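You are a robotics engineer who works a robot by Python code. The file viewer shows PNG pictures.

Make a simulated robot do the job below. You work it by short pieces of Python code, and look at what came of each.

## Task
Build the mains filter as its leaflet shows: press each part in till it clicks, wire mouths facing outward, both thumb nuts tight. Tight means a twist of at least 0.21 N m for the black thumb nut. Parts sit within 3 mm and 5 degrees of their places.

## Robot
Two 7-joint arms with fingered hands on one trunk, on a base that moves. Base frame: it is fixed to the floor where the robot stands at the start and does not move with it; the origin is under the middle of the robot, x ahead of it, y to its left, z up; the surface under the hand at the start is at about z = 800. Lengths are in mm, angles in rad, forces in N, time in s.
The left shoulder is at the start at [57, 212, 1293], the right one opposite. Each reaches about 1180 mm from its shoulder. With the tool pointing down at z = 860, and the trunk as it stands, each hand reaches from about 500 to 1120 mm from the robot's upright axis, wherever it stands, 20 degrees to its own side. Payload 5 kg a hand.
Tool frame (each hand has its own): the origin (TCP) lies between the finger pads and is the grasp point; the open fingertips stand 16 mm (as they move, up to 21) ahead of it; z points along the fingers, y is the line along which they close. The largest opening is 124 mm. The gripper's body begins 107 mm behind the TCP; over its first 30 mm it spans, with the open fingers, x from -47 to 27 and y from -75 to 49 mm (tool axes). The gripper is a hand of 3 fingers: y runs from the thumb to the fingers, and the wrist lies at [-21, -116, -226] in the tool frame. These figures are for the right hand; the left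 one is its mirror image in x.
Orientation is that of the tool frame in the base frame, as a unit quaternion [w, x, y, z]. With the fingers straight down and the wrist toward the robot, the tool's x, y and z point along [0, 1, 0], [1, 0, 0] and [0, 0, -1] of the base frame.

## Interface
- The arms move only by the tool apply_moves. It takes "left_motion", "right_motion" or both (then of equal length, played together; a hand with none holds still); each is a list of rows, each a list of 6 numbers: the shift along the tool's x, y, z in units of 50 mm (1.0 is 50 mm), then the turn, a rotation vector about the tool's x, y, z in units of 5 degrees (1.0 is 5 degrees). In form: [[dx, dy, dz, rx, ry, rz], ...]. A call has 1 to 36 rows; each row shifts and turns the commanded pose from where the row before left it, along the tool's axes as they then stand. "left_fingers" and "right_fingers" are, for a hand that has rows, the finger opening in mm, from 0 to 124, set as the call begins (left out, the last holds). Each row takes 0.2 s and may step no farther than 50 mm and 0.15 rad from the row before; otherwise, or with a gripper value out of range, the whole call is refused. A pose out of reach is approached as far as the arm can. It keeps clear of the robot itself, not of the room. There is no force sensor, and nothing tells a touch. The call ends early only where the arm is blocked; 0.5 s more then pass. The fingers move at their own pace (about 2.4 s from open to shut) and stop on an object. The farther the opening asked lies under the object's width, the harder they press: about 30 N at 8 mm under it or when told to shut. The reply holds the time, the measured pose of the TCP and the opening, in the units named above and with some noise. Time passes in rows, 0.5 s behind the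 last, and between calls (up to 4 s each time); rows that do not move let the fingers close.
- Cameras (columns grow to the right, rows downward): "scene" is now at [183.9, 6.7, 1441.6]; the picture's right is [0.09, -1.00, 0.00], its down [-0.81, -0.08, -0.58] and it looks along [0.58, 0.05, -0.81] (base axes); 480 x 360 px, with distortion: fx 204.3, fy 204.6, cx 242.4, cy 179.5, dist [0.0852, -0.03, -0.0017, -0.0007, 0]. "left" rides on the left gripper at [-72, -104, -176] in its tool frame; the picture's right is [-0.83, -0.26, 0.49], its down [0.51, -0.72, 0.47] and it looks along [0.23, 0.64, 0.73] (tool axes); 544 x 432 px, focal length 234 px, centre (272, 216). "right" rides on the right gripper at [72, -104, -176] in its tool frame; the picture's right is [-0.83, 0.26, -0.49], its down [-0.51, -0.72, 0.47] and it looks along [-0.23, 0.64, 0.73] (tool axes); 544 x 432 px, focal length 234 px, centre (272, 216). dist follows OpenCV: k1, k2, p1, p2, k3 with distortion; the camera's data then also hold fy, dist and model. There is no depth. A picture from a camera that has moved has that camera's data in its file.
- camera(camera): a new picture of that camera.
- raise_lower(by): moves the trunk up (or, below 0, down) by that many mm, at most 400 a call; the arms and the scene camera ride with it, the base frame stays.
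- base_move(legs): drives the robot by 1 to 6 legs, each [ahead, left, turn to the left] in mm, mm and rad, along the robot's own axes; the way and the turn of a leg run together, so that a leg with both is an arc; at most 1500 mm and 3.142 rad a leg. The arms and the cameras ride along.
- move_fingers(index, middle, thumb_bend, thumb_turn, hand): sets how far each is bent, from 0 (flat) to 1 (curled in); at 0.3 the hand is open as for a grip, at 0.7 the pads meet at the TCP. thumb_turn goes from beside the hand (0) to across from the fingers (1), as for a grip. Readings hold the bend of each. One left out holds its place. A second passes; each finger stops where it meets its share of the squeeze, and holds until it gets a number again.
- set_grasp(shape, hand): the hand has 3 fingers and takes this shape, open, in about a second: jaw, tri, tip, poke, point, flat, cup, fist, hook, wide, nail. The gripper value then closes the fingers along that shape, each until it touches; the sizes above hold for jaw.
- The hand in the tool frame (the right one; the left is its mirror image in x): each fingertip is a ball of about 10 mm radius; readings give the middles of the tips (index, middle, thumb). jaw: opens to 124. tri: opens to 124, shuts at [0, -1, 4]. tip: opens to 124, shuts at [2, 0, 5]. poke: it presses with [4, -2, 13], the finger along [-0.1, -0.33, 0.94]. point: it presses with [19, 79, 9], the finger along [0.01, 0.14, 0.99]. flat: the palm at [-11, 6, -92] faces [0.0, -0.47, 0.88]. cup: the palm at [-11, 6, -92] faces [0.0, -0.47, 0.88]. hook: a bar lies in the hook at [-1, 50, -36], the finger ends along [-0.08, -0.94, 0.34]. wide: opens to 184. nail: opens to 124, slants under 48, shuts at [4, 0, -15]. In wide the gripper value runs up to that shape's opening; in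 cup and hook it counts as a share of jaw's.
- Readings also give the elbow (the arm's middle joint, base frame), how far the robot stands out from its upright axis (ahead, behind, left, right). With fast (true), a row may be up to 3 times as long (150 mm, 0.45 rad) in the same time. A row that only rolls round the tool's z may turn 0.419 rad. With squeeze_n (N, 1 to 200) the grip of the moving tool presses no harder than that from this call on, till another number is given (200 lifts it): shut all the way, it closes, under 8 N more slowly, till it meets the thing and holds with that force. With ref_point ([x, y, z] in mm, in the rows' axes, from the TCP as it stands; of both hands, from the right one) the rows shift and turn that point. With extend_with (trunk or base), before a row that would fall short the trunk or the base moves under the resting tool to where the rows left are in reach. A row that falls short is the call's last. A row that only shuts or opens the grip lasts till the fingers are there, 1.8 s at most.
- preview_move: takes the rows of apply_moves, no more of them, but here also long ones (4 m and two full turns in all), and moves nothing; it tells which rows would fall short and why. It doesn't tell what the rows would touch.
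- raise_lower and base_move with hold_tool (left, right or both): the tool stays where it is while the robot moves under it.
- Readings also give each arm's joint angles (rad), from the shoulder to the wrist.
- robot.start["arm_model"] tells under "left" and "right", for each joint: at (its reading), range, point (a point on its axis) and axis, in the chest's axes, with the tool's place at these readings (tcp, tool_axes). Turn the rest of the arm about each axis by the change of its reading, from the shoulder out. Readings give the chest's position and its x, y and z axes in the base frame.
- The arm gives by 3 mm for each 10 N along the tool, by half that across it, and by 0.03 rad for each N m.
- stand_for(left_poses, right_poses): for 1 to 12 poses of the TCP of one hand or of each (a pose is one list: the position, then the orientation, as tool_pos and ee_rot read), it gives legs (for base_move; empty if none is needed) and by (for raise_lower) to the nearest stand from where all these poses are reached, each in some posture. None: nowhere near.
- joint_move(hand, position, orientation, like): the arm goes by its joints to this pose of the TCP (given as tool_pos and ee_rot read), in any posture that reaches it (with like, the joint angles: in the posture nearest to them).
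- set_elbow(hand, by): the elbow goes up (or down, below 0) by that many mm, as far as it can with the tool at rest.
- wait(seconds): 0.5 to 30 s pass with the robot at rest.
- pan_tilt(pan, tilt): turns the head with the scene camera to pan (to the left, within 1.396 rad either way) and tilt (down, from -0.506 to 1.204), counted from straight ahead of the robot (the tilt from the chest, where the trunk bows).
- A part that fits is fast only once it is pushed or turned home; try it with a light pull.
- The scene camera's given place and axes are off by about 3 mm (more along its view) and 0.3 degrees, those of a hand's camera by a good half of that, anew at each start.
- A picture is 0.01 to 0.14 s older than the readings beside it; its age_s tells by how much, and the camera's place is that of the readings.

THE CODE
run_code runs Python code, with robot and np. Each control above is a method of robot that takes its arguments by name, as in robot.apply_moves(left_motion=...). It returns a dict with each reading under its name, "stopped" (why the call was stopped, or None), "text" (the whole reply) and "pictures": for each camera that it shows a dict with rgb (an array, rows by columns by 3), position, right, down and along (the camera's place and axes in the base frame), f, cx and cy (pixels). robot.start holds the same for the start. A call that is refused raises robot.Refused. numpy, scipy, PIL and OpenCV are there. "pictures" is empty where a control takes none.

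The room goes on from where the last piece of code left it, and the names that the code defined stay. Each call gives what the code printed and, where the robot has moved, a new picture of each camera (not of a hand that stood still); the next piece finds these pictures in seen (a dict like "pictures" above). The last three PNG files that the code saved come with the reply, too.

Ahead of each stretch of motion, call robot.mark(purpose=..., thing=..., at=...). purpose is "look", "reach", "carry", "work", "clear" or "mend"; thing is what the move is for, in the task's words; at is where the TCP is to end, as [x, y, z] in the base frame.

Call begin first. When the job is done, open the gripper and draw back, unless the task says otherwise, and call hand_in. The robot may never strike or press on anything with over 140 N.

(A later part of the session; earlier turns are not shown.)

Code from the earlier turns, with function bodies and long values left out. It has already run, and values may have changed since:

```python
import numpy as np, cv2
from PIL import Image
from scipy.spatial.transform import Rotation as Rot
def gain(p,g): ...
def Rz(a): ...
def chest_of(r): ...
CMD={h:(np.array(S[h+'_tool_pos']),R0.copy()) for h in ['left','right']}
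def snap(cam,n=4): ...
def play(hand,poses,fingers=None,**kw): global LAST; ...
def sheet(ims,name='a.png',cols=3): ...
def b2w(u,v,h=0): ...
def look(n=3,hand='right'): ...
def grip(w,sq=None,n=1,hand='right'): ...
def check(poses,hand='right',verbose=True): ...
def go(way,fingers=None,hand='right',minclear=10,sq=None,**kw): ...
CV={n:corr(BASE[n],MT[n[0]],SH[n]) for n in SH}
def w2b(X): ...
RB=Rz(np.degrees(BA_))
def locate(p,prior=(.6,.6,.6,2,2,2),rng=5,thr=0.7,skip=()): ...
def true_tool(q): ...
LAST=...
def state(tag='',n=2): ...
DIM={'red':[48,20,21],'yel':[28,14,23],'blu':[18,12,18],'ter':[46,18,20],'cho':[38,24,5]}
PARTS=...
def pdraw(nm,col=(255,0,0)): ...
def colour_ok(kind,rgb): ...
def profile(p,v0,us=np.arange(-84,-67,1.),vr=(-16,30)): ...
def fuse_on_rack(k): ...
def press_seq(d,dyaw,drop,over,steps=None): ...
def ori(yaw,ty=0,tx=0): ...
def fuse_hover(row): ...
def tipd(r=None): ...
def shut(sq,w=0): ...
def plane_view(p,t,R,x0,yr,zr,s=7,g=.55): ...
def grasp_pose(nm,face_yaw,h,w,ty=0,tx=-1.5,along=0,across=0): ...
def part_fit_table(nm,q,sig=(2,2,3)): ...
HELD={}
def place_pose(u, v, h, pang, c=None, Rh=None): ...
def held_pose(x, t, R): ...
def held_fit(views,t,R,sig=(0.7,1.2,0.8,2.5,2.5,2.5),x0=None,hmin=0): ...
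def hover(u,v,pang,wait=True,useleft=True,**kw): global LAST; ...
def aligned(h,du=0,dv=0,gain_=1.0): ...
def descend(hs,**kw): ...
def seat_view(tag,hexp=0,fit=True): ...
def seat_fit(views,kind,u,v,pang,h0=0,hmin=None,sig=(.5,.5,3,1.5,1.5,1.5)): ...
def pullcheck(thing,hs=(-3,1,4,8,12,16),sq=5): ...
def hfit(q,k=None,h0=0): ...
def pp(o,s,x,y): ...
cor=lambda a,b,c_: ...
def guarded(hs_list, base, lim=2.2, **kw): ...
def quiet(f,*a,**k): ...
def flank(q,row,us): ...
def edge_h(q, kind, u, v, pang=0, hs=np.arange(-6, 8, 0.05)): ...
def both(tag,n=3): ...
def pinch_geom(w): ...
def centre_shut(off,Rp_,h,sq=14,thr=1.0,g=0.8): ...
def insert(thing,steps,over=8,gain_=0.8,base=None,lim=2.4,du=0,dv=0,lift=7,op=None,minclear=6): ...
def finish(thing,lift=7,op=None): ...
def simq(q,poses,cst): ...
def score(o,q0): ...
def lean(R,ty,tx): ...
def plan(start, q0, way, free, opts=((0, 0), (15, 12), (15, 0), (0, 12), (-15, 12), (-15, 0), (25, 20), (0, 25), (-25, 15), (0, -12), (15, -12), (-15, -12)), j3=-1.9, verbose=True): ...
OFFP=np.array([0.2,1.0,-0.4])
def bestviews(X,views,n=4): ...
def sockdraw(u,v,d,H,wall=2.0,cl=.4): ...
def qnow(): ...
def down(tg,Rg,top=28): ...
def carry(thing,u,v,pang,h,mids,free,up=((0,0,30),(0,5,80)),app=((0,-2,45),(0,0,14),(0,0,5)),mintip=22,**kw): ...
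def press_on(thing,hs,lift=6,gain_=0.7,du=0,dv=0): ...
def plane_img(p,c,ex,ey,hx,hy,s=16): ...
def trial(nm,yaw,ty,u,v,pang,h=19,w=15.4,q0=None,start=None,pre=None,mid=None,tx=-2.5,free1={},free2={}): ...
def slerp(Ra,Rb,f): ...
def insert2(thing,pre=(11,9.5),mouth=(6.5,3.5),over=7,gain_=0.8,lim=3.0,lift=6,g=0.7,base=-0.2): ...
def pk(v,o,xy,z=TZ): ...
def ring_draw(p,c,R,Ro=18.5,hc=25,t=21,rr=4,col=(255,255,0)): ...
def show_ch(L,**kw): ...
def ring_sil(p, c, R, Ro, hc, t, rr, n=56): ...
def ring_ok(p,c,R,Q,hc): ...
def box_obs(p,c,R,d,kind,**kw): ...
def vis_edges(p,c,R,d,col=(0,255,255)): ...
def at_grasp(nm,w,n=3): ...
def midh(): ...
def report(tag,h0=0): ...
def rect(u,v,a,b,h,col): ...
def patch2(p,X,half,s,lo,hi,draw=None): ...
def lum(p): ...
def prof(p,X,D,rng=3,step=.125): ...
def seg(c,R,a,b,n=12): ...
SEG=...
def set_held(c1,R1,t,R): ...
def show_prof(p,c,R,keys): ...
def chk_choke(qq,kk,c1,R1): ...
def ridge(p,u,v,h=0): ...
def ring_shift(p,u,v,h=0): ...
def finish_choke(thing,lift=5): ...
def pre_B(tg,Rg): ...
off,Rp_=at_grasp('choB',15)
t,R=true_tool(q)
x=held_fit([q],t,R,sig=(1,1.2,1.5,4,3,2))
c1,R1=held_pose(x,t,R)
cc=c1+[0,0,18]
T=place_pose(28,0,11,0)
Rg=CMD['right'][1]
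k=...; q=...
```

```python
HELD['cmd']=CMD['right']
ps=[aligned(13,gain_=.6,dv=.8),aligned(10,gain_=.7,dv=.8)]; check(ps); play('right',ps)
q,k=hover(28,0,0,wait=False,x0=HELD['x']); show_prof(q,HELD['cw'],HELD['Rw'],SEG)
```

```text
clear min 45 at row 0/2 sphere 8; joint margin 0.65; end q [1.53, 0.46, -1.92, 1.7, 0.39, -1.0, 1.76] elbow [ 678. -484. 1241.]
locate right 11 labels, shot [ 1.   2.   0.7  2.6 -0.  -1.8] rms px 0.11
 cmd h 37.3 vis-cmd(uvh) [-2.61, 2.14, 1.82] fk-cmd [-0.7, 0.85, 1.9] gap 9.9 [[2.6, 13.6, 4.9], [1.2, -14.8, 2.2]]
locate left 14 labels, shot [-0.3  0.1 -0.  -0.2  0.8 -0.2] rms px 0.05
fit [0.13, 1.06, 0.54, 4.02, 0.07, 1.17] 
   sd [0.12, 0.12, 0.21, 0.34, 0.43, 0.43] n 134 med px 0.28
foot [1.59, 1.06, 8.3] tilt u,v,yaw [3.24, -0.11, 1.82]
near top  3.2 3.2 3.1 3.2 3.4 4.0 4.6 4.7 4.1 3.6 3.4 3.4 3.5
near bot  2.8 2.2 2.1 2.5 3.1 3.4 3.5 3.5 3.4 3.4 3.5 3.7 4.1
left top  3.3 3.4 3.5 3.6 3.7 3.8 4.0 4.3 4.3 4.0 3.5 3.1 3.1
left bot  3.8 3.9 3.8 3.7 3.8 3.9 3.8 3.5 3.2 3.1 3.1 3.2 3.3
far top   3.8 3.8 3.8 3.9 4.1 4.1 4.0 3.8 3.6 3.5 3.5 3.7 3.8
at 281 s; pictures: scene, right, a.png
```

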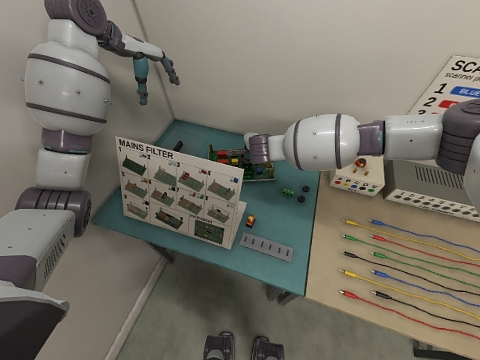

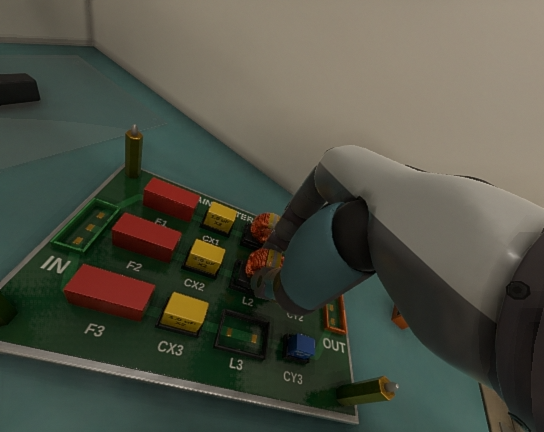

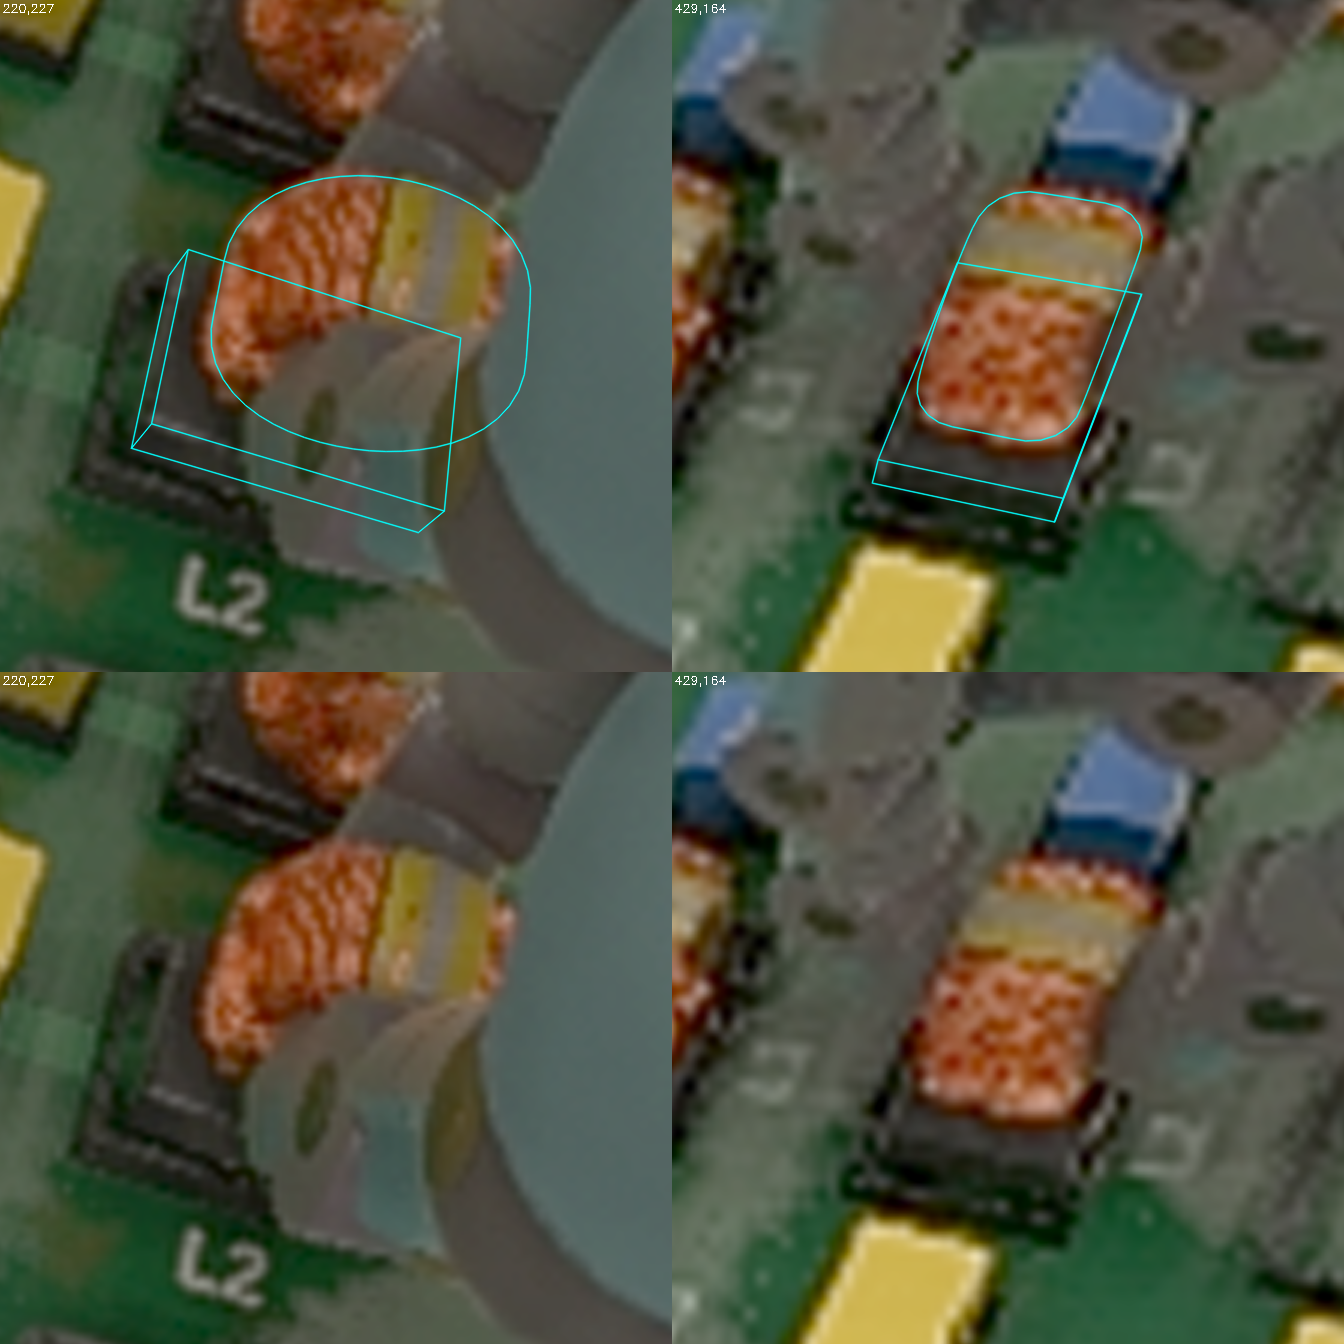

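```python
t,R=HELD['t'],HELD['Rt']
c1=b2w(28+1.3,-0.4,8.9); R1=RB@Rot.from_rotvec(np.radians([0.8,0,0])).as_matrix(); set_held(c1,R1,t,R); show_prof(q,c1,R1,['near top','near bot'])
kw=dict(gain_=0.3,dv=.3)
ps=[aligned(7.8,**kw),aligned(5.5,**kw),aligned(3,**kw)]; check(ps)
robot.mark(purpose='work',thing='press in the choke in L2',at=aligned(0)[0].tolist())
play('right',ps)
qq,t,R=state('mouth',10); kk=locate(snap('left',10)); c1,R1=held_pose(HELD['x'],t,R); print('foot by hand',(w2b(c1)-[28,0,0]).round(2),'ridge',ridge(qq,28,0))
chk_choke(qq,kk,c1,R1)
```

```text
near top  3.2 3.2 3.1 3.1 3.4 4.0 4.7 4.8 4.2 3.6 3.4 3.4 3.4
near bot  3.4 2.9 2.1 1.9 2.4 3.0 3.4 3.4 3.4 3.4 3.4 3.4 3.7
clear min 47 at row 0/3 sphere 8; joint margin 0.63; end q [1.54, 0.45, -1.93, 1.68, 0.4, -0.99, 1.77] elbow [ 678. -480. 1242.]
locate right 11 labels, shot [-1.   1.5  1.3  2.3  0.6  2.8] rms px 0.11
mouth cmd h 31.4 vis-cmd(uvh) [-2.83, 0.77, 2.72] fk-cmd [-0.74, 0.11, 3.29] gap 10.9 [[3.5, 11.5, 4.8], [1.2, -14.8, 2.2]]
locate left 14 labels, shot [-0.4  0.1 -0.1  0.1  0.7 -0.4] rms px 0.08
foot by hand [-0.2 -1.2  3.9] ridge 2.05
near top  2.8 2.3 2.1 2.1 2.2 2.1 2.3 2.9 4.2 5.4 5.5 4.6 3.9
near bot  2.3 2.2 2.3 2.3 2.3 2.6 3.1 3.3 3.0 2.6 2.4 2.5 2.5
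left top  3.7 3.9 4.0 3.8 3.4 3.2 3.2 2.9 2.5 2.7 3.3 3.7 3.7
left bot  3.5 3.1 2.9 2.8 2.5 2.3 2.7 3.4 3.6 3.5 3.3 3.1 3.4
far top   3.9 3.9 3.9 3.8 3.8 3.7 3.6 3.7 3.8 4.1 4.4 4.4 4.2
at 282 s; pictures: scene, right, a.png
```

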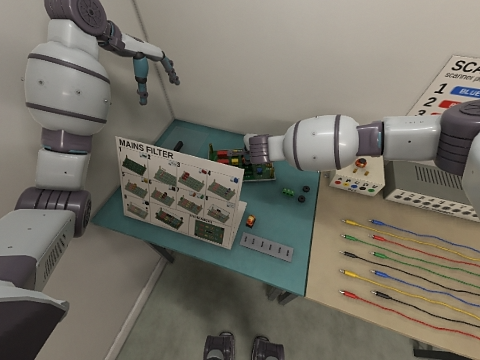

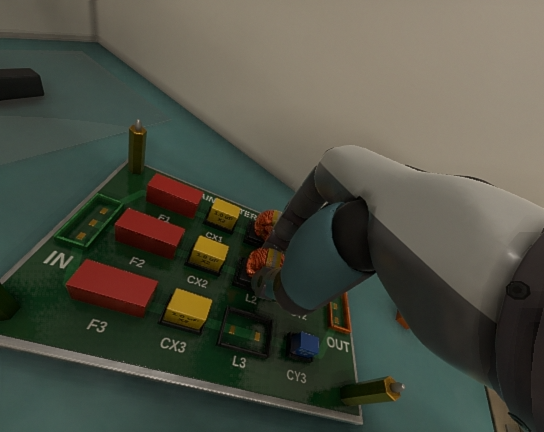

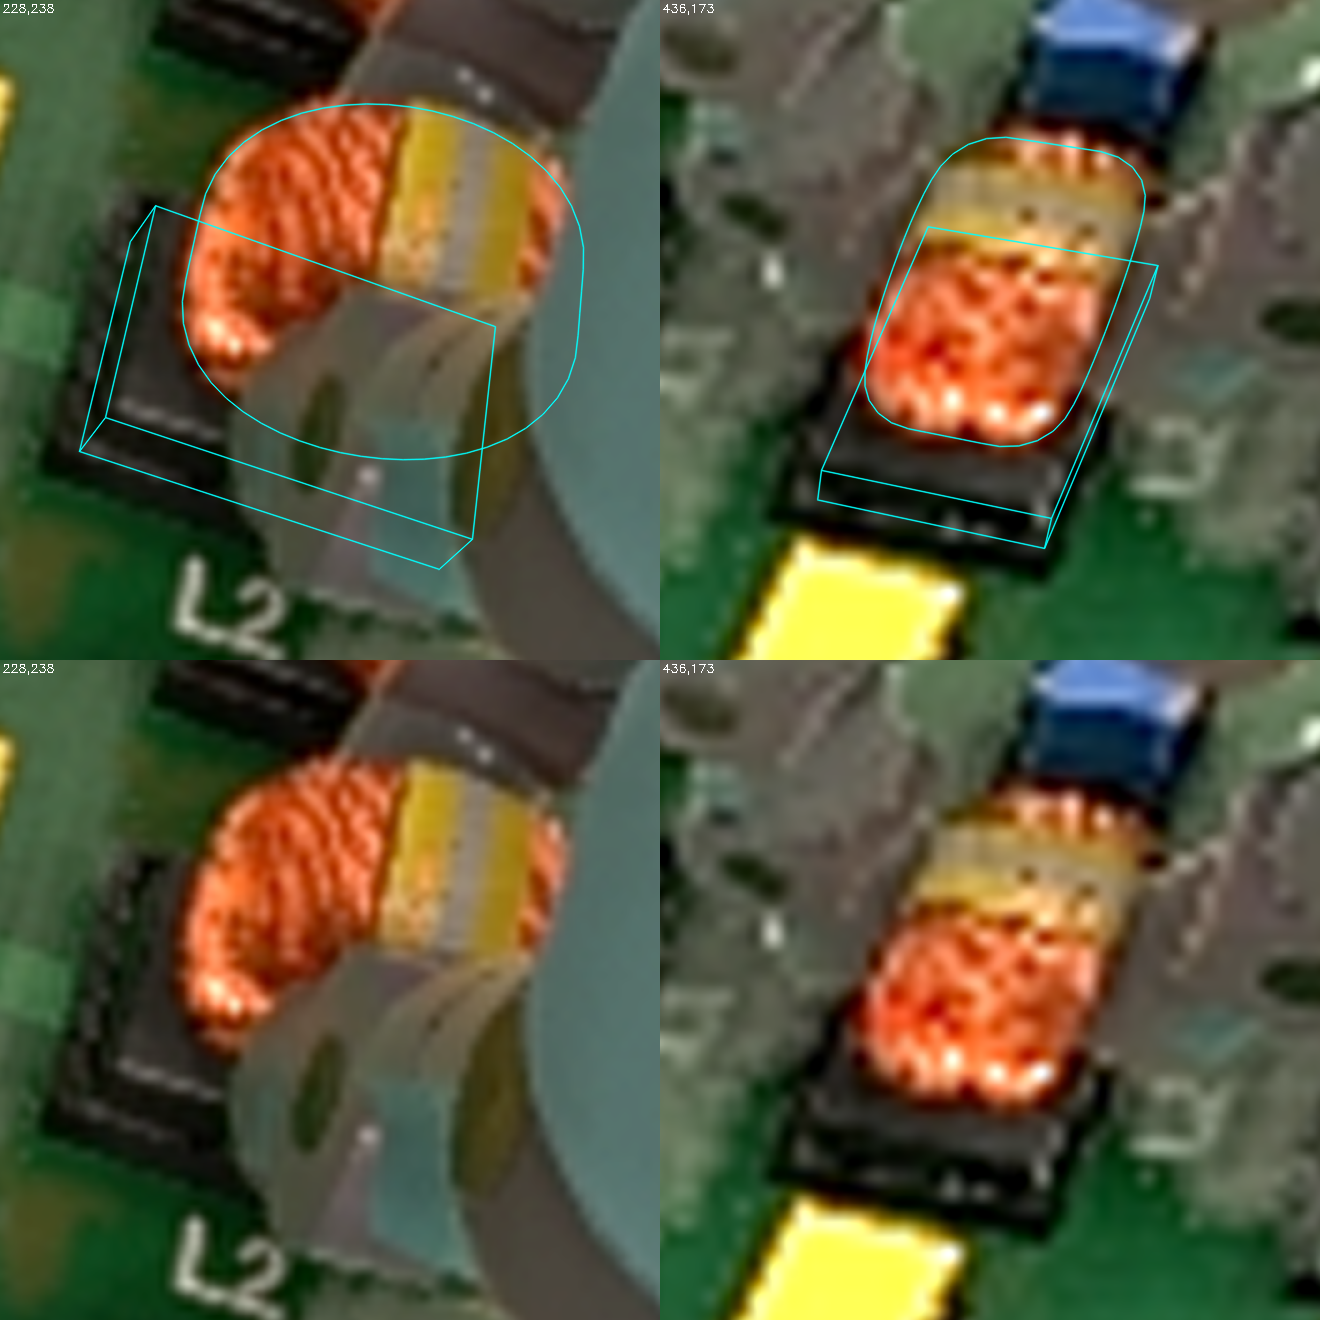

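```python
kw=dict(gain_=0.3,dv=1.7)
play('right',[aligned(2.5,**kw),aligned(0.5,**kw),aligned(-1.5,**kw)])
qq,t,R=state('floor',10); kk=locate(snap('left',10)); c1,R1=held_pose(HELD['x'],t,R); print('foot by hand',(w2b(c1)-[28,0,0]).round(2),'ridge',ridge(qq,28,0),'L1',ridge(qq,28,52),'ring',ring_shift(qq,28,0),ring_shift(kk,28,0))
chk_choke(qq,kk,b2w(28,0,0),RB)
```

```text
locate right 11 labels, shot [-0.9  2.   1.2  1.6  0.7  2.8] rms px 0.1
floor cmd h 26.9 vis-cmd(uvh) [-2.29, 0.6, 2.59] fk-cmd [0.57, 0.08, 2.28] gap 10.9 [[4.4, 11.7, 4.8], [1.4, -15.3, 3.5]]
locate left 14 labels, shot [-0.4  0.1 -0.1 -0.1  0.8 -0.3] rms px 0.08
foot by hand [ 0.3 -0.  -0.7] ridge 0.65 L1 1.05 ring [0.25, -0.32] [0.21, -0.32]
near top  3.4 3.3 2.7 2.0 1.6 1.8 2.7 4.2 5.4 5.3 4.3 3.6 3.3
near bot  3.0 2.5 2.3 2.4 2.5 2.5 2.6 2.9 3.2 3.2 2.8 2.4 2.1
left top  3.4 3.5 3.7 3.7 3.5 2.9 2.6 2.8 3.2 3.5 3.6 3.7 3.6
left bot  3.7 3.3 2.8 2.5 2.7 3.2 3.6 3.8 4.0 3.6 3.2 3.1 3.7
far top   3.6 3.7 3.7 3.7 3.8 3.9 3.9 4.0 4.1 4.3 4.4 4.4 4.2
at 283 s; pictures: scene, right, a.png
```

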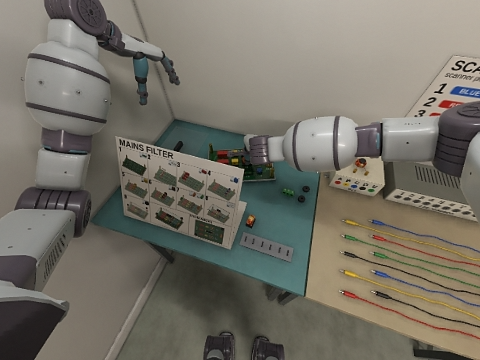

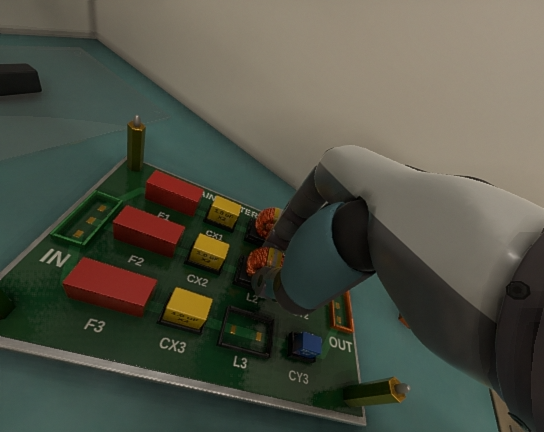

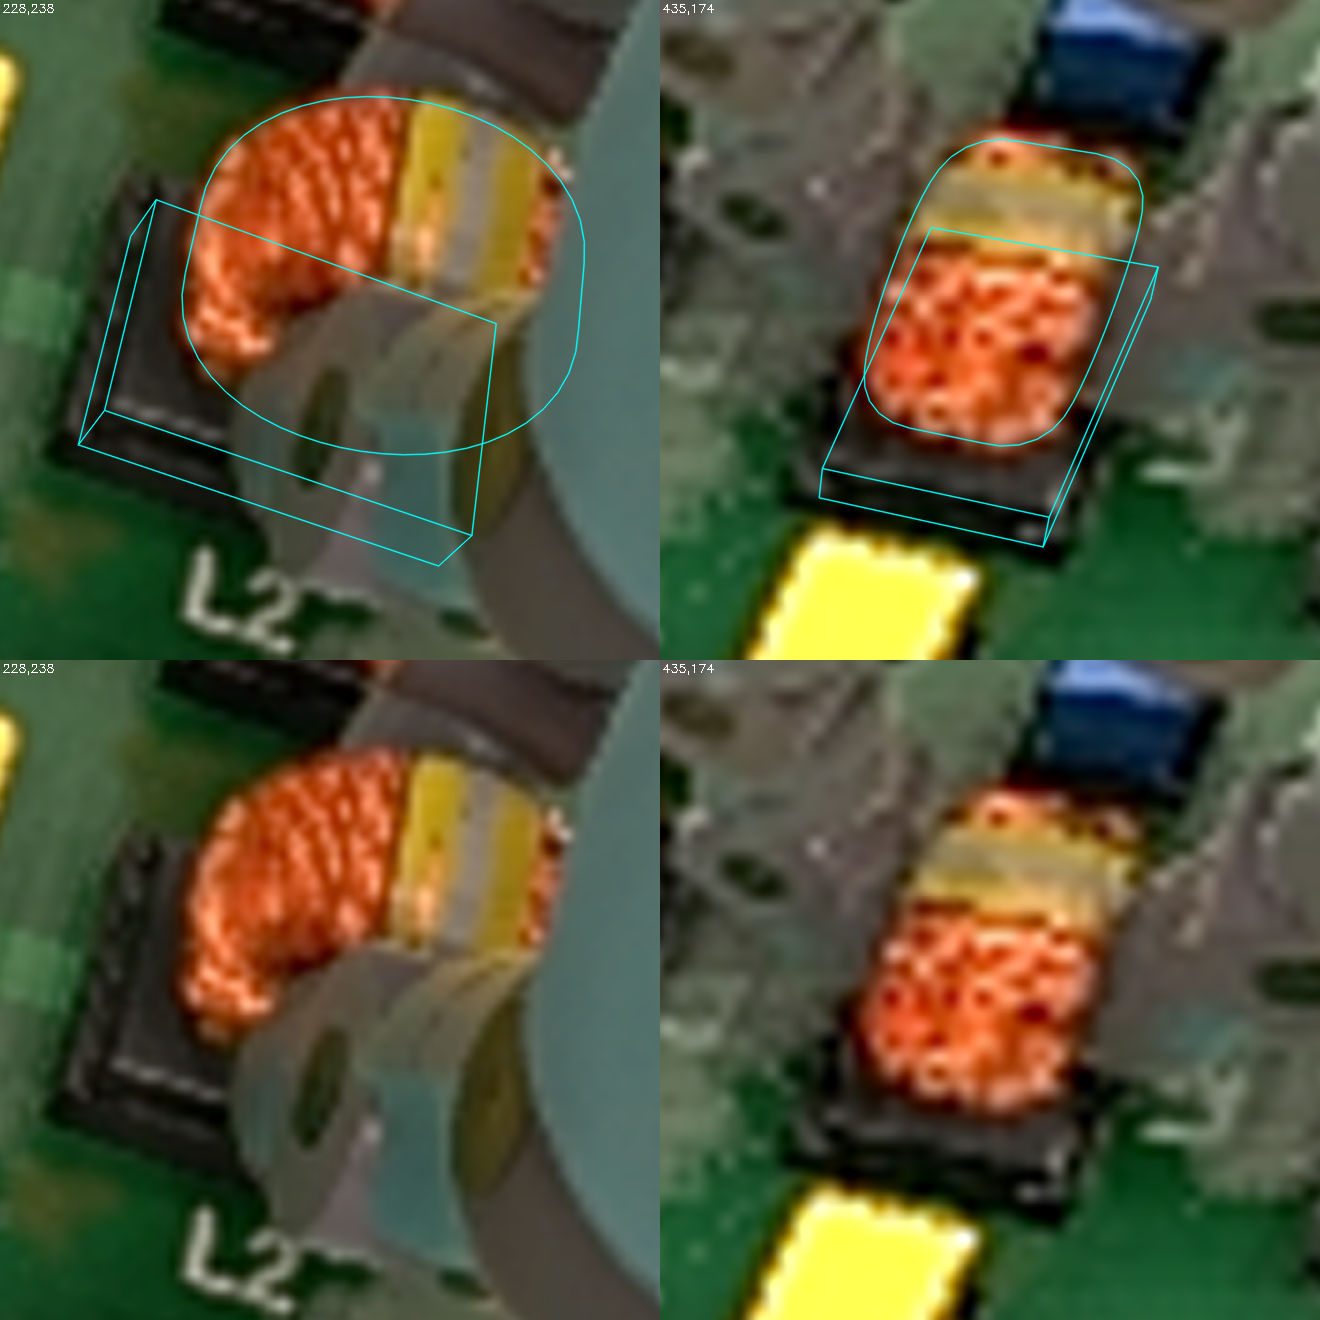

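```python
play('right',[aligned(-4.5,**kw),aligned(-7.5,**kw)])
qq,kk,t,R=both('pressed',8); print('ridge',ridge(qq,28,0),'L1',ridge(qq,28,52))
finish_choke('choke in L2')
```

```text
locate right 11 labels, shot [0.1 1.8 4.  2.1 1.1 2.4] rms px 0.11
pressed cmd h 20.9 vis-cmd(uvh) [-2.46, 0.36, 7.76] fk-cmd [-0.65, 0.36, 8.73] gap 11.1 [[4.4, 11.7, 4.8], [1.4, -15.3, 3.5]]
ridge 0.65 L1 1.05
locate right 11 labels, shot [-0.   2.1  0.5  1.4  0.9  3.1] rms px 0.11
eased cmd h 28.4 vis-cmd(uvh) [-2.46, 0.89, 1.42] fk-cmd [0.42, 0.38, 1.52] gap 11.5 [[3.1, 12.7, 5.0], [1.2, -15.9, 2.6]]
locate right 11 labels, shot [ 0.1  0.8 -1.1  1.   0.4  2.4] rms px 0.1
light pull cmd h 33.4 vis-cmd(uvh) [-1.84, 0.29, -1.04] fk-cmd [0.59, 0.44, -0.86] gap 10.7 [[1.7, 16.1, 5.9], [0.5, -17.5, 2.6]]
hand rose 2.5
pressed ridge px 0.65 ring px right [-0.07, -0.35] left [-0.14, -0.38]
eased ridge px 0.75 ring px right [0.13, -0.73] left [0.11, -0.33]
pull ridge px 0.85 ring px right [0.03, -0.78] left [0.03, -0.07]
at 286 s; pictures: scene, a.png
```

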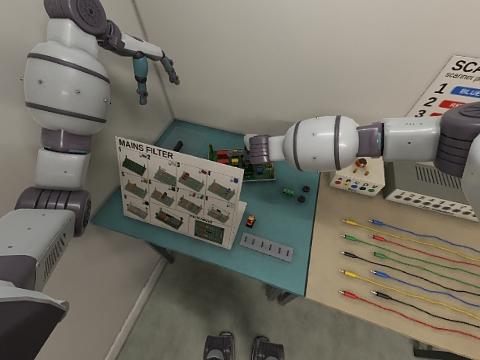

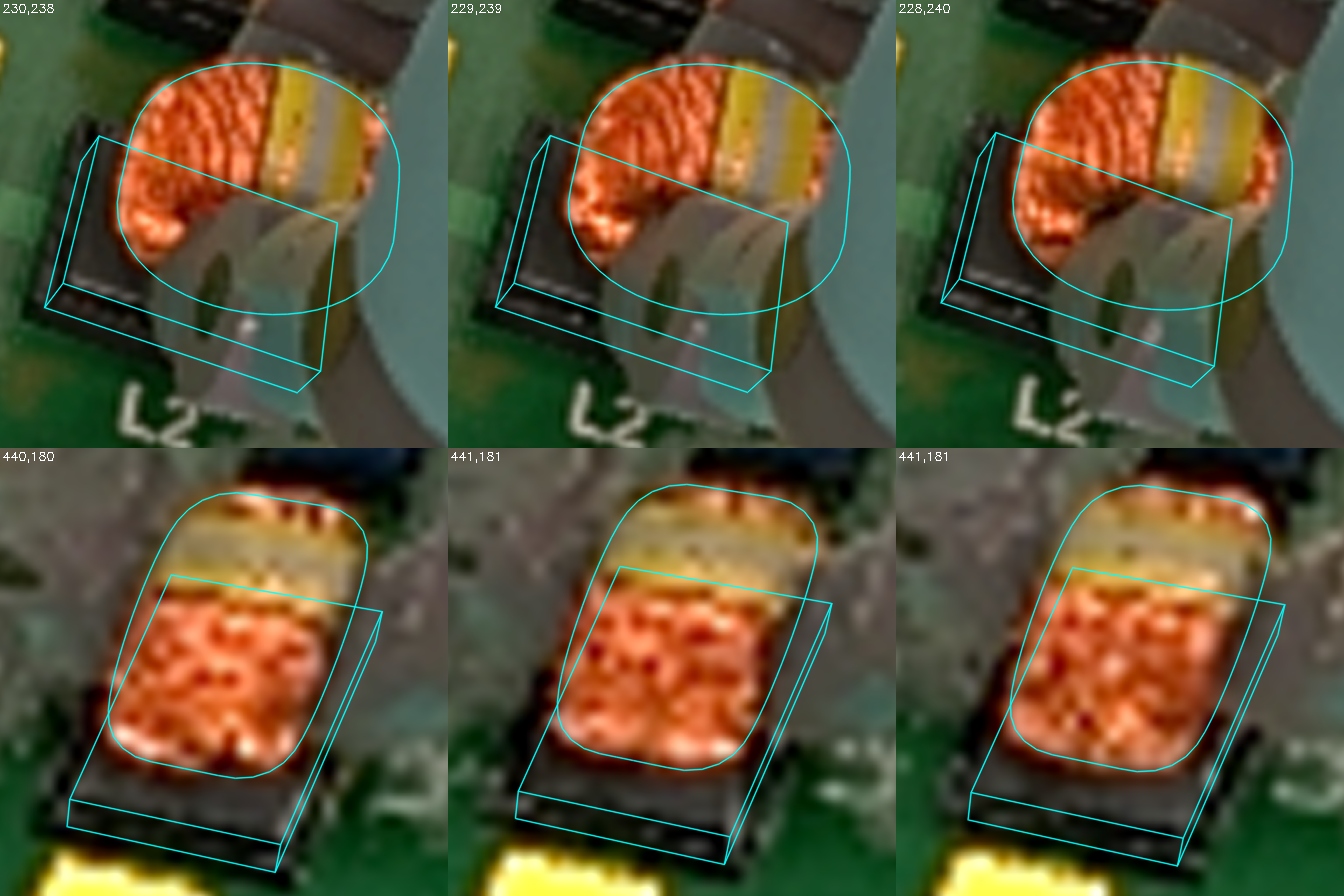

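```python
PARTS['choB'][0]='done'
c,Rg0=CMD['right']; cst=chest_of(LAST)
def pre_A(tg,Rg): return [(c+[0,0,6],Rg0),(c+[0,0,22],Rg0),(c+[0,-6,72],Rg0),(np.array([780,-120,930.]),slerp(Rg0,Rg,.55)),(tg+[65,-25,70],slerp(Rg0,Rg,.95))]
for ty in (12,16,20):
    trial('choA',81.6,ty,28,-52,0,h=28.5,w=15,tx=-9.5,q0=qnow(),start=CMD['right'],pre=pre_A,mid=lambda tg,Rg,T:[(np.array([690,-130,925.]),slerp(Rg,T[1],.2)),(np.array([770,-80,935.]),slerp(Rg,T[1],.7))],free1={3:1,4:.6},free2={2:1,3:1})
```

```text
choA yaw 81.6 ty 12 | reach 14 [31.4  0.3  0.1  0.2] end clear 40 [ 1.6  0.7 -2.2  2.1  0.4 -0.2  1.1] | carry 14 [16.2  0.2  0.1  0.2] end clear 32 [ 1.4  0.6 -1.8  1.8  0.2 -1.   1.8] True
choA yaw 81.6 ty 16 | reach 16 [37.9  0.5  0.3  0.2] end clear 47 [ 1.5  0.8 -2.   2.   1.1 -0.2  0.3] | carry 15 [25.3  0.4  0.3  0.2] end clear 46 [ 1.4  0.6 -1.8  1.8  0.2 -0.9  1.8] True
choA yaw 81.6 ty 20 | reach 16 [44.3  0.5  0.3  0.2] end clear 53 [ 1.5  0.8 -2.1  2.   1.5 -0.2 -0. ] | carry 15 [29.2  0.4  0.3  0.2] end clear 49 [ 1.3  0.6 -1.7  1.8  0.2 -0.8  1.8] True
at 286 s; pictures: none, as the robot has not moved
```

```python
tg,Rg,P=grasp_pose('choA',81.6,28,15,13,-9); tg=tg-OFFP
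w,q_=plan(CMD['right'],qnow(),pre_A(tg,Rg)+[(tg+[6,-2,40],Rg)]+down(tg,Rg)[1:],{3:1,4:.6})
robot.mark(purpose='clear',thing='choke in L2',at=CMD['right'][0].tolist())
grip(26,12)
robot.mark(purpose='reach',thing='third choke',at=tg.tolist())
r=go(w)
off,Rp_=at_grasp('choA',15)
```

```text
lean (-15, 12) clear 35 margin 0.32 maxstep 0.15 min|j6| 0.22 [1.59, 0.76, -2.16, 2.05, 0.65, -0.22, 0.77] ok True
clear min 35 at row 12/14 sphere 12; joint margin 0.31; end q [1.59, 0.75, -2.17, 2.04, 0.65, -0.21, 0.79] elbow [ 635. -621. 1272.]
t=291.8 stopped=None
 right pos [588.0, -91.5, 833.0] gap 26.5 shape tip tips [[1.7, 22.6, 4.7], [-12.2, -4.2, -57.1], [0.1, -23.9, 4.1]]
   q [1.587, 0.754, -2.161, 2.044, 0.661, -0.216, 0.77] elbow [631.2, -619.6, 1270.3]
   err ([-1.56, 0.27, 1.24], [-0.14, -0.17, 0.07]) clear 41 chest [157.6, -193.5, 1363.1]
few labels []
fit [587.65, -90.88, -9.37] 
   sd [0.08, 0.14, 0.58] n 51 med px 0.22
pinch middle in the part frame [-0.5 -0.2 28.8] true-cmd [-0.1  0.4  0.4] tips 46.5
at 292 s; pictures: scene, right, a.png
```

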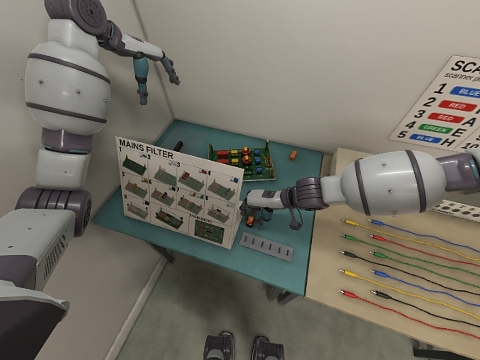

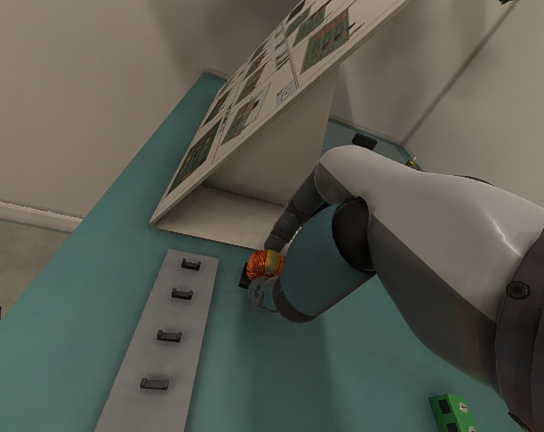

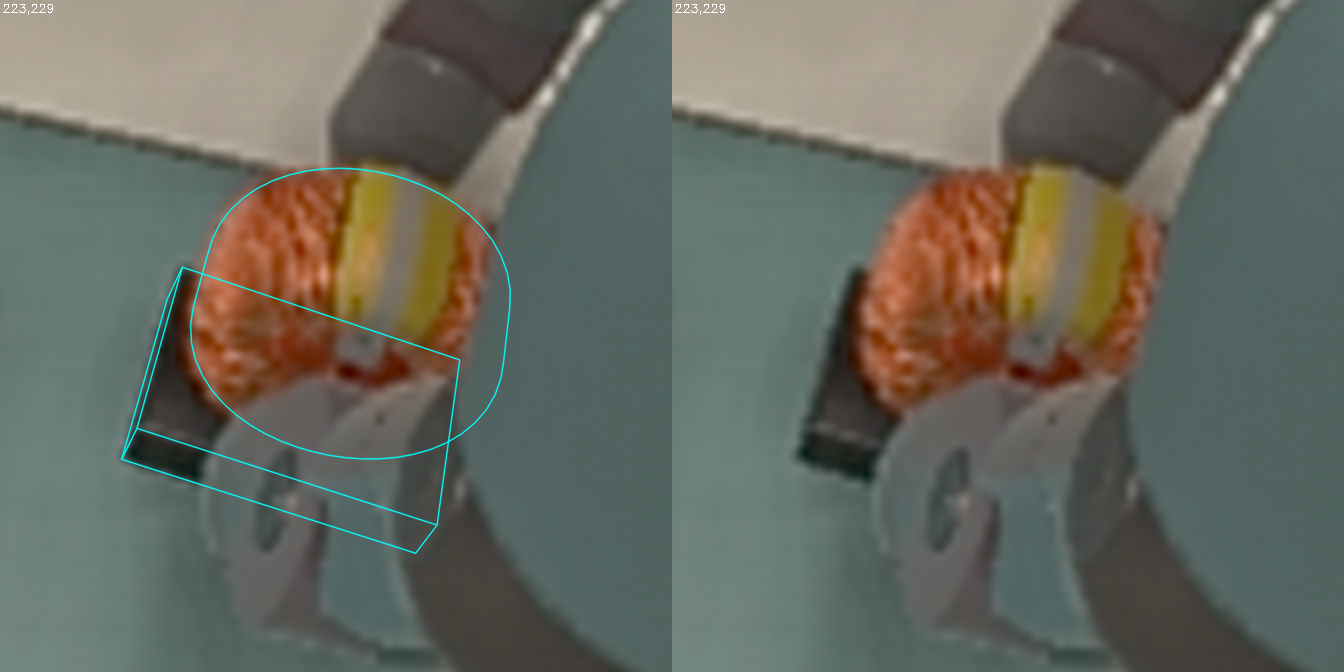

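```python
CV['choA']=HELD['q']
r=centre_shut(off,Rp_,28,sq=14,thr=1.3)
q=locate(look(6),rng=6); t,R=true_tool(q)
x=held_fit([q],t,R,sig=(1,1.2,1.5,4,3,2)); c1,R1=held_pose(x,t,R); print(c1,np.degrees(Rot.from_matrix(Rz(-9.37).T@R1).as_rotvec()))
show_prof(q,c1,R1,SEG)
if np.abs(x[3:]).max()<5:
    HELD.update(c=R.T@(c1-t),R=R.T@R1)
    T=place_pose(28,-52,11,0); Rg=CMD['right'][1]
    q,k=carry('third choke',28,-52,0,11,[(np.array([695,-130,925.]),slerp(Rg,T[1],.2)),(np.array([775,-75,938.]),slerp(Rg,T[1],.7))],{2:1,3:1},up=((4,-2,22),(35,-20,68)),app=((0,-10,60),(0,0,24),(0,0,6)),mintip=26)
    show_prof(q,HELD['cw'],HELD['Rw'],SEG)
```

```text
shut [29.5 29.5] gap 13.9 [[3.0, 13.8, 5.6], [0.0, -15.4, 3.1]] t 293.6
few labels []
fit [-0.72, -0.44, 4.48, 0.29, 0.73, 0.41] 
   sd [0.15, 0.7, 0.84, 1.23, 0.37, 0.81] n 48 med px 0.2
[586.6 -90.9 804. ] [0.3 0.7 0.4]
near top  6.3 6.2 5.5 4.2 3.3 3.1 3.3 3.4 3.6 3.8 4.3 4.8 4.9
near bot  6.7 6.6 6.5 6.4 6.3 6.3 6.4 6.4 6.4 6.5 6.3 5.6 4.7
left top  5.0 4.5 4.2 4.2 4.0 3.9 4.2 5.1 6.4 7.4 7.9 7.8 7.7
left bot  4.2 4.2 4.2 4.1 4.3 5.1 6.3 7.4 7.9 7.9 7.8 7.8 7.8
far top   5.2 5.6 6.1 6.4 6.5 6.3 6.0 6.2 6.9 7.3 7.2 7.1 7.5
lean (-15, 12) clear 26 margin 0.26 maxstep 0.17 min|j6| 0.14 [1.49, 0.56, -1.9, 1.84, 0.27, -0.96, 1.84] ok True
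clear min 26 at row 12/15 sphere 13; joint margin 0.26; end q [1.49, 0.56, -1.9, 1.84, 0.27, -0.96, 1.84] elbow [ 662. -532. 1227.]
t=297.1 stopped=None
 right pos [800.5, -17.3, 853.4] gap 11.7 shape tip tips [[3.0, 13.0, 5.3], [-11.8, -2.8, -70.9], [0.3, -15.6, 3.0]]
   q [1.497, 0.55, -1.916, 1.836, 0.271, -0.96, 1.85] elbow [663.9, -528.7, 1229.9]
   err ([-0.89, 1.68, 0.51], [-0.16, 0.32, 0.11]) clear 33 chest [157.8, -193.7, 1362.9]
locate right 8 labels, shot [-0.7  2.  -0.5  1.9  0.1  1.3] rms px 0.09
 cmd h 39.9 vis-cmd(uvh) [-3.07, -0.38, -0.57] fk-cmd [-0.94, 0.44, -0.21] gap 10.5 [[3.0, 13.0, 5.3], [-0.4, -15.7, 3.7]]
locate left 14 labels, shot [-0.3 -0.3 -0.2 -0.4  1.6 -0.6] rms px 0.06
fit [-0.27, 0.71, -0.54, 3.95, 0.75, -1.78] 
   sd [0.11, 0.12, 0.19, 0.38, 0.39, 0.47] n 118 med px 0.3
foot [-1.74, 1.22, 10.85] tilt u,v,yaw [3.95, 0.94, -1.67]
near top  3.1 3.2 3.1 3.0 3.2 3.9 5.2 6.0 5.8 5.1 4.7 4.6 4.6
near bot  2.3 2.4 2.5 2.6 2.7 2.8 3.1 3.5 3.8 3.9 3.8 3.8 4.1
left top  5.7 5.1 4.8 4.6 4.4 4.3 4.5 4.8 4.6 4.1 3.9 4.3 5.0
left bot  4.7 4.7 4.4 4.1 4.2 4.4 4.0 3.4 3.3 3.8 4.6 5.3 5.5
far top   6.1 6.1 6.7 7.6 7.7 7.2 7.1 7.5 7.4 6.9 6.7 6.8 6.7
at 298 s; pictures: scene, right, a.png
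```

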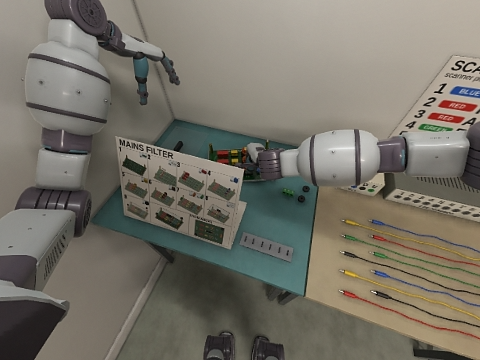

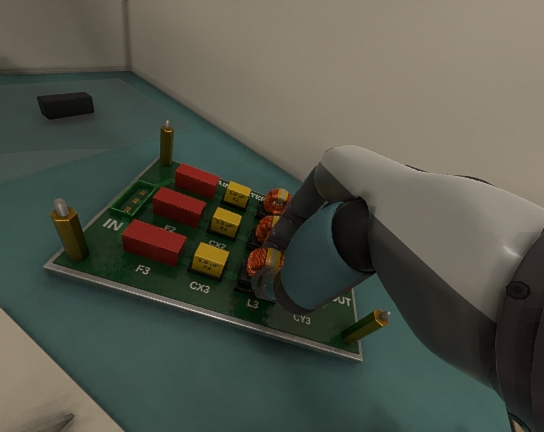

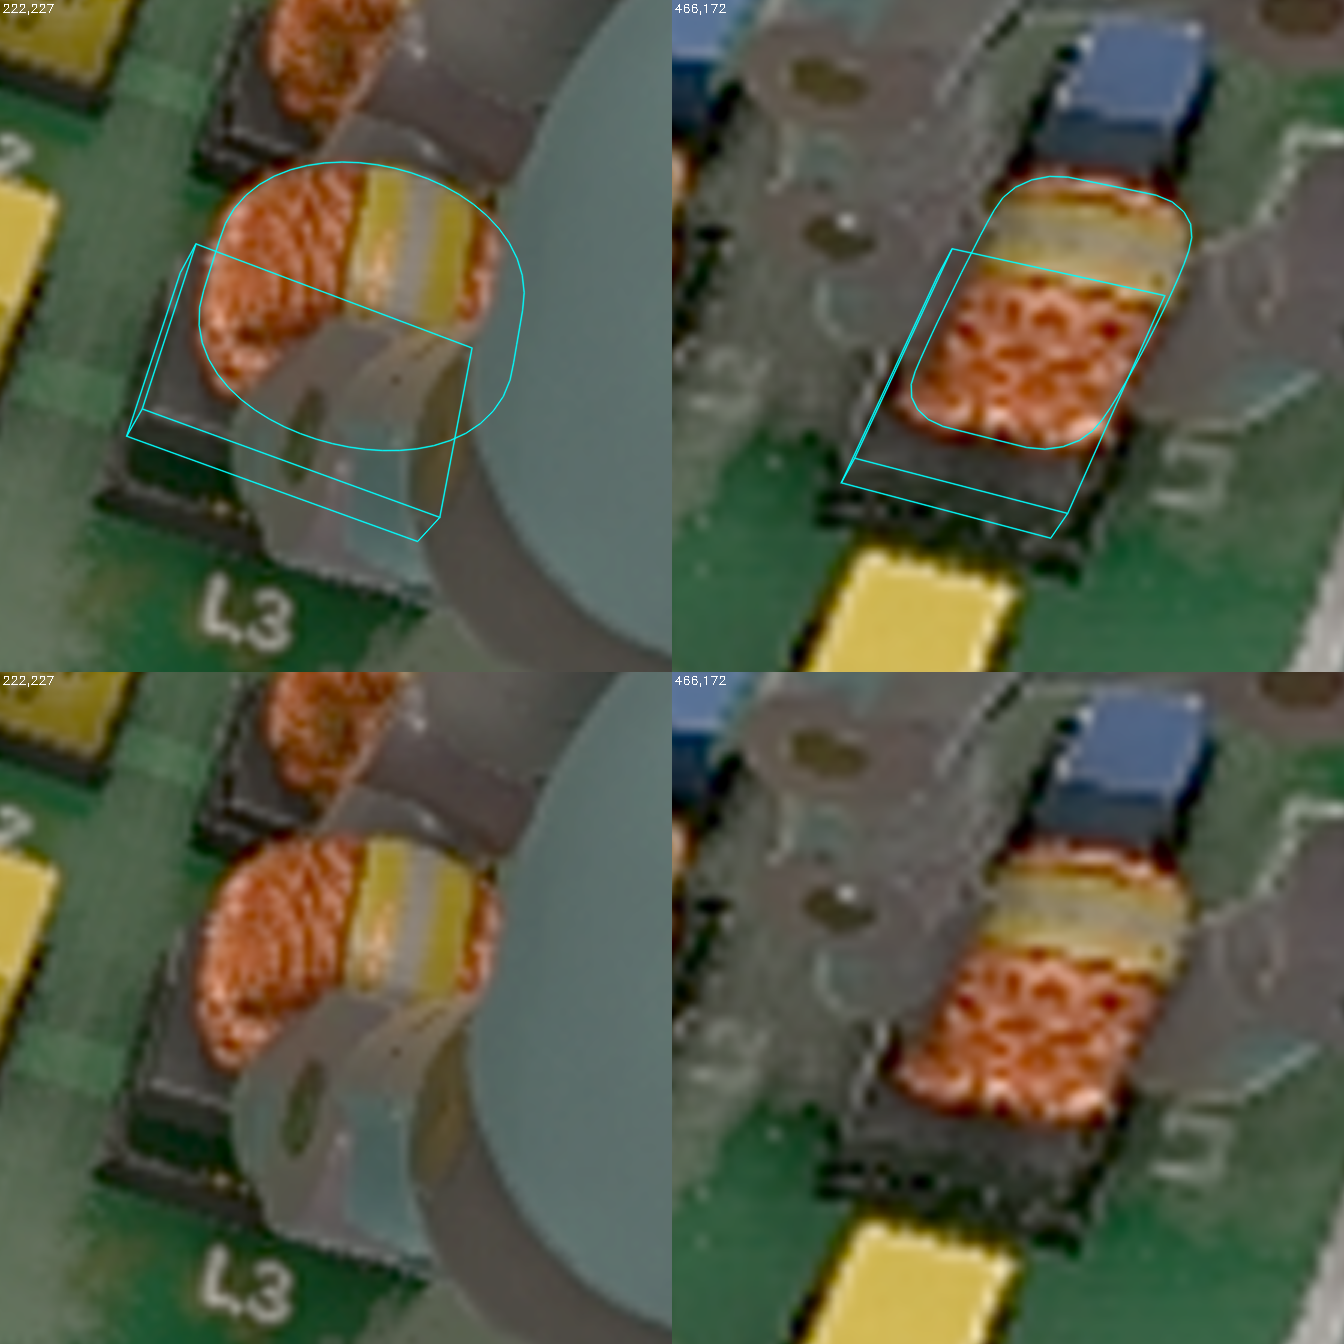

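```python
qq,t,R=state('hover',10); kk=locate(snap('left',10))
res=[]
for x0 in ([0,0,0,0,0,0],[-.3,.7,-.5,4,.7,-1.8],[-.3,1,-2.5,8,0,0],[0,0,-2,6,0,0]):
    x=held_fit([qq,kk],t,R,sig=(3,3,8,10,3,2),x0=x0); c1,R1=held_pose(x,t,R); res.append(x)
    print('   foot',(w2b(c1)-[28,-52,0]).round(2),np.degrees(Rot.from_matrix(RB.T@R1).as_rotvec()).round(2),'tips',((t+np.array(LAST['right_fingertips'])[::2]@R.T-c1)@R1).round(1).tolist())
x=res[2]; c1,R1=held_pose(x,t,R); chk_choke(qq,kk,c1,R1)
```

```text
locate right 8 labels, shot [-0.7  2.  -0.5  1.9  0.1  1.3] rms px 0.09
hover cmd h 39.9 vis-cmd(uvh) [-3.07, -0.39, -0.57] fk-cmd [-0.94, 0.44, -0.21] gap 10.5 [[3.0, 13.0, 5.3], [-0.4, -15.7, 3.7]]
locate left 14 labels, shot [-0.3 -0.3 -0.2 -0.4  1.6 -0.6] rms px 0.06
fit [-0.25, 1.03, -0.98, 4.57, 0.56, -1.03] 
   sd [0.11, 0.1, 0.19, 0.32, 0.45, 0.54] n 115 med px 0.29
   foot [-1.6  1.8 10.4] [ 4.6  0.8 -0.9] tips [[-0.4, 13.2, 25.4], [1.4, -15.7, 24.2]]
fit [-0.22, 1.0, -0.76, 4.71, 0.34, -0.83] 
   sd [0.11, 0.1, 0.19, 0.32, 0.45, 0.5] n 116 med px 0.28
   foot [-1.5  1.8 10.7] [ 4.7  0.5 -0.7] tips [[-0.3, 13.2, 25.2], [1.4, -15.7, 24.0]]
fit [-0.23, 1.03, -1.14, 4.6, 0.8, -1.5] 
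   sd [0.12, 0.1, 0.19, 0.32, 0.44, 0.59] n 117 med px 0.3
   foot [-1.7  1.8 10.3] [ 4.6  1.  -1.4] tips [[-0.5, 13.2, 25.6], [1.6, -15.7, 24.4]]
fit [-0.29, 1.06, -0.63, 4.81, -0.27, 0.05] 
   sd [0.1, 0.1, 0.17, 0.34, 0.42, 0.51] n 114 med px 0.27
   foot [-1.4  1.9 10.8] [ 4.8 -0.1  0.2] tips [[-0.0, 13.1, 25.0], [1.2, -15.8, 23.9]]
near top  3.0 3.1 3.0 2.9 3.1 3.8 5.1 5.9 5.6 4.9 4.6 4.5 4.5
near bot  2.2 2.3 2.5 2.5 2.6 2.7 3.1 3.5 3.7 3.7 3.7 3.7 4.1
left top  5.5 4.9 4.6 4.4 4.3 4.1 4.4 4.7 4.5 3.9 3.8 4.2 4.9
left bot  4.6 4.6 4.3 4.0 4.1 4.3 3.9 3.3 3.1 3.7 4.5 5.2 5.4
far top   5.9 5.9 6.6 7.4 7.4 6.9 6.9 7.3 7.1 6.6 6.4 6.5 6.4
at 298 s; pictures: a.png
```

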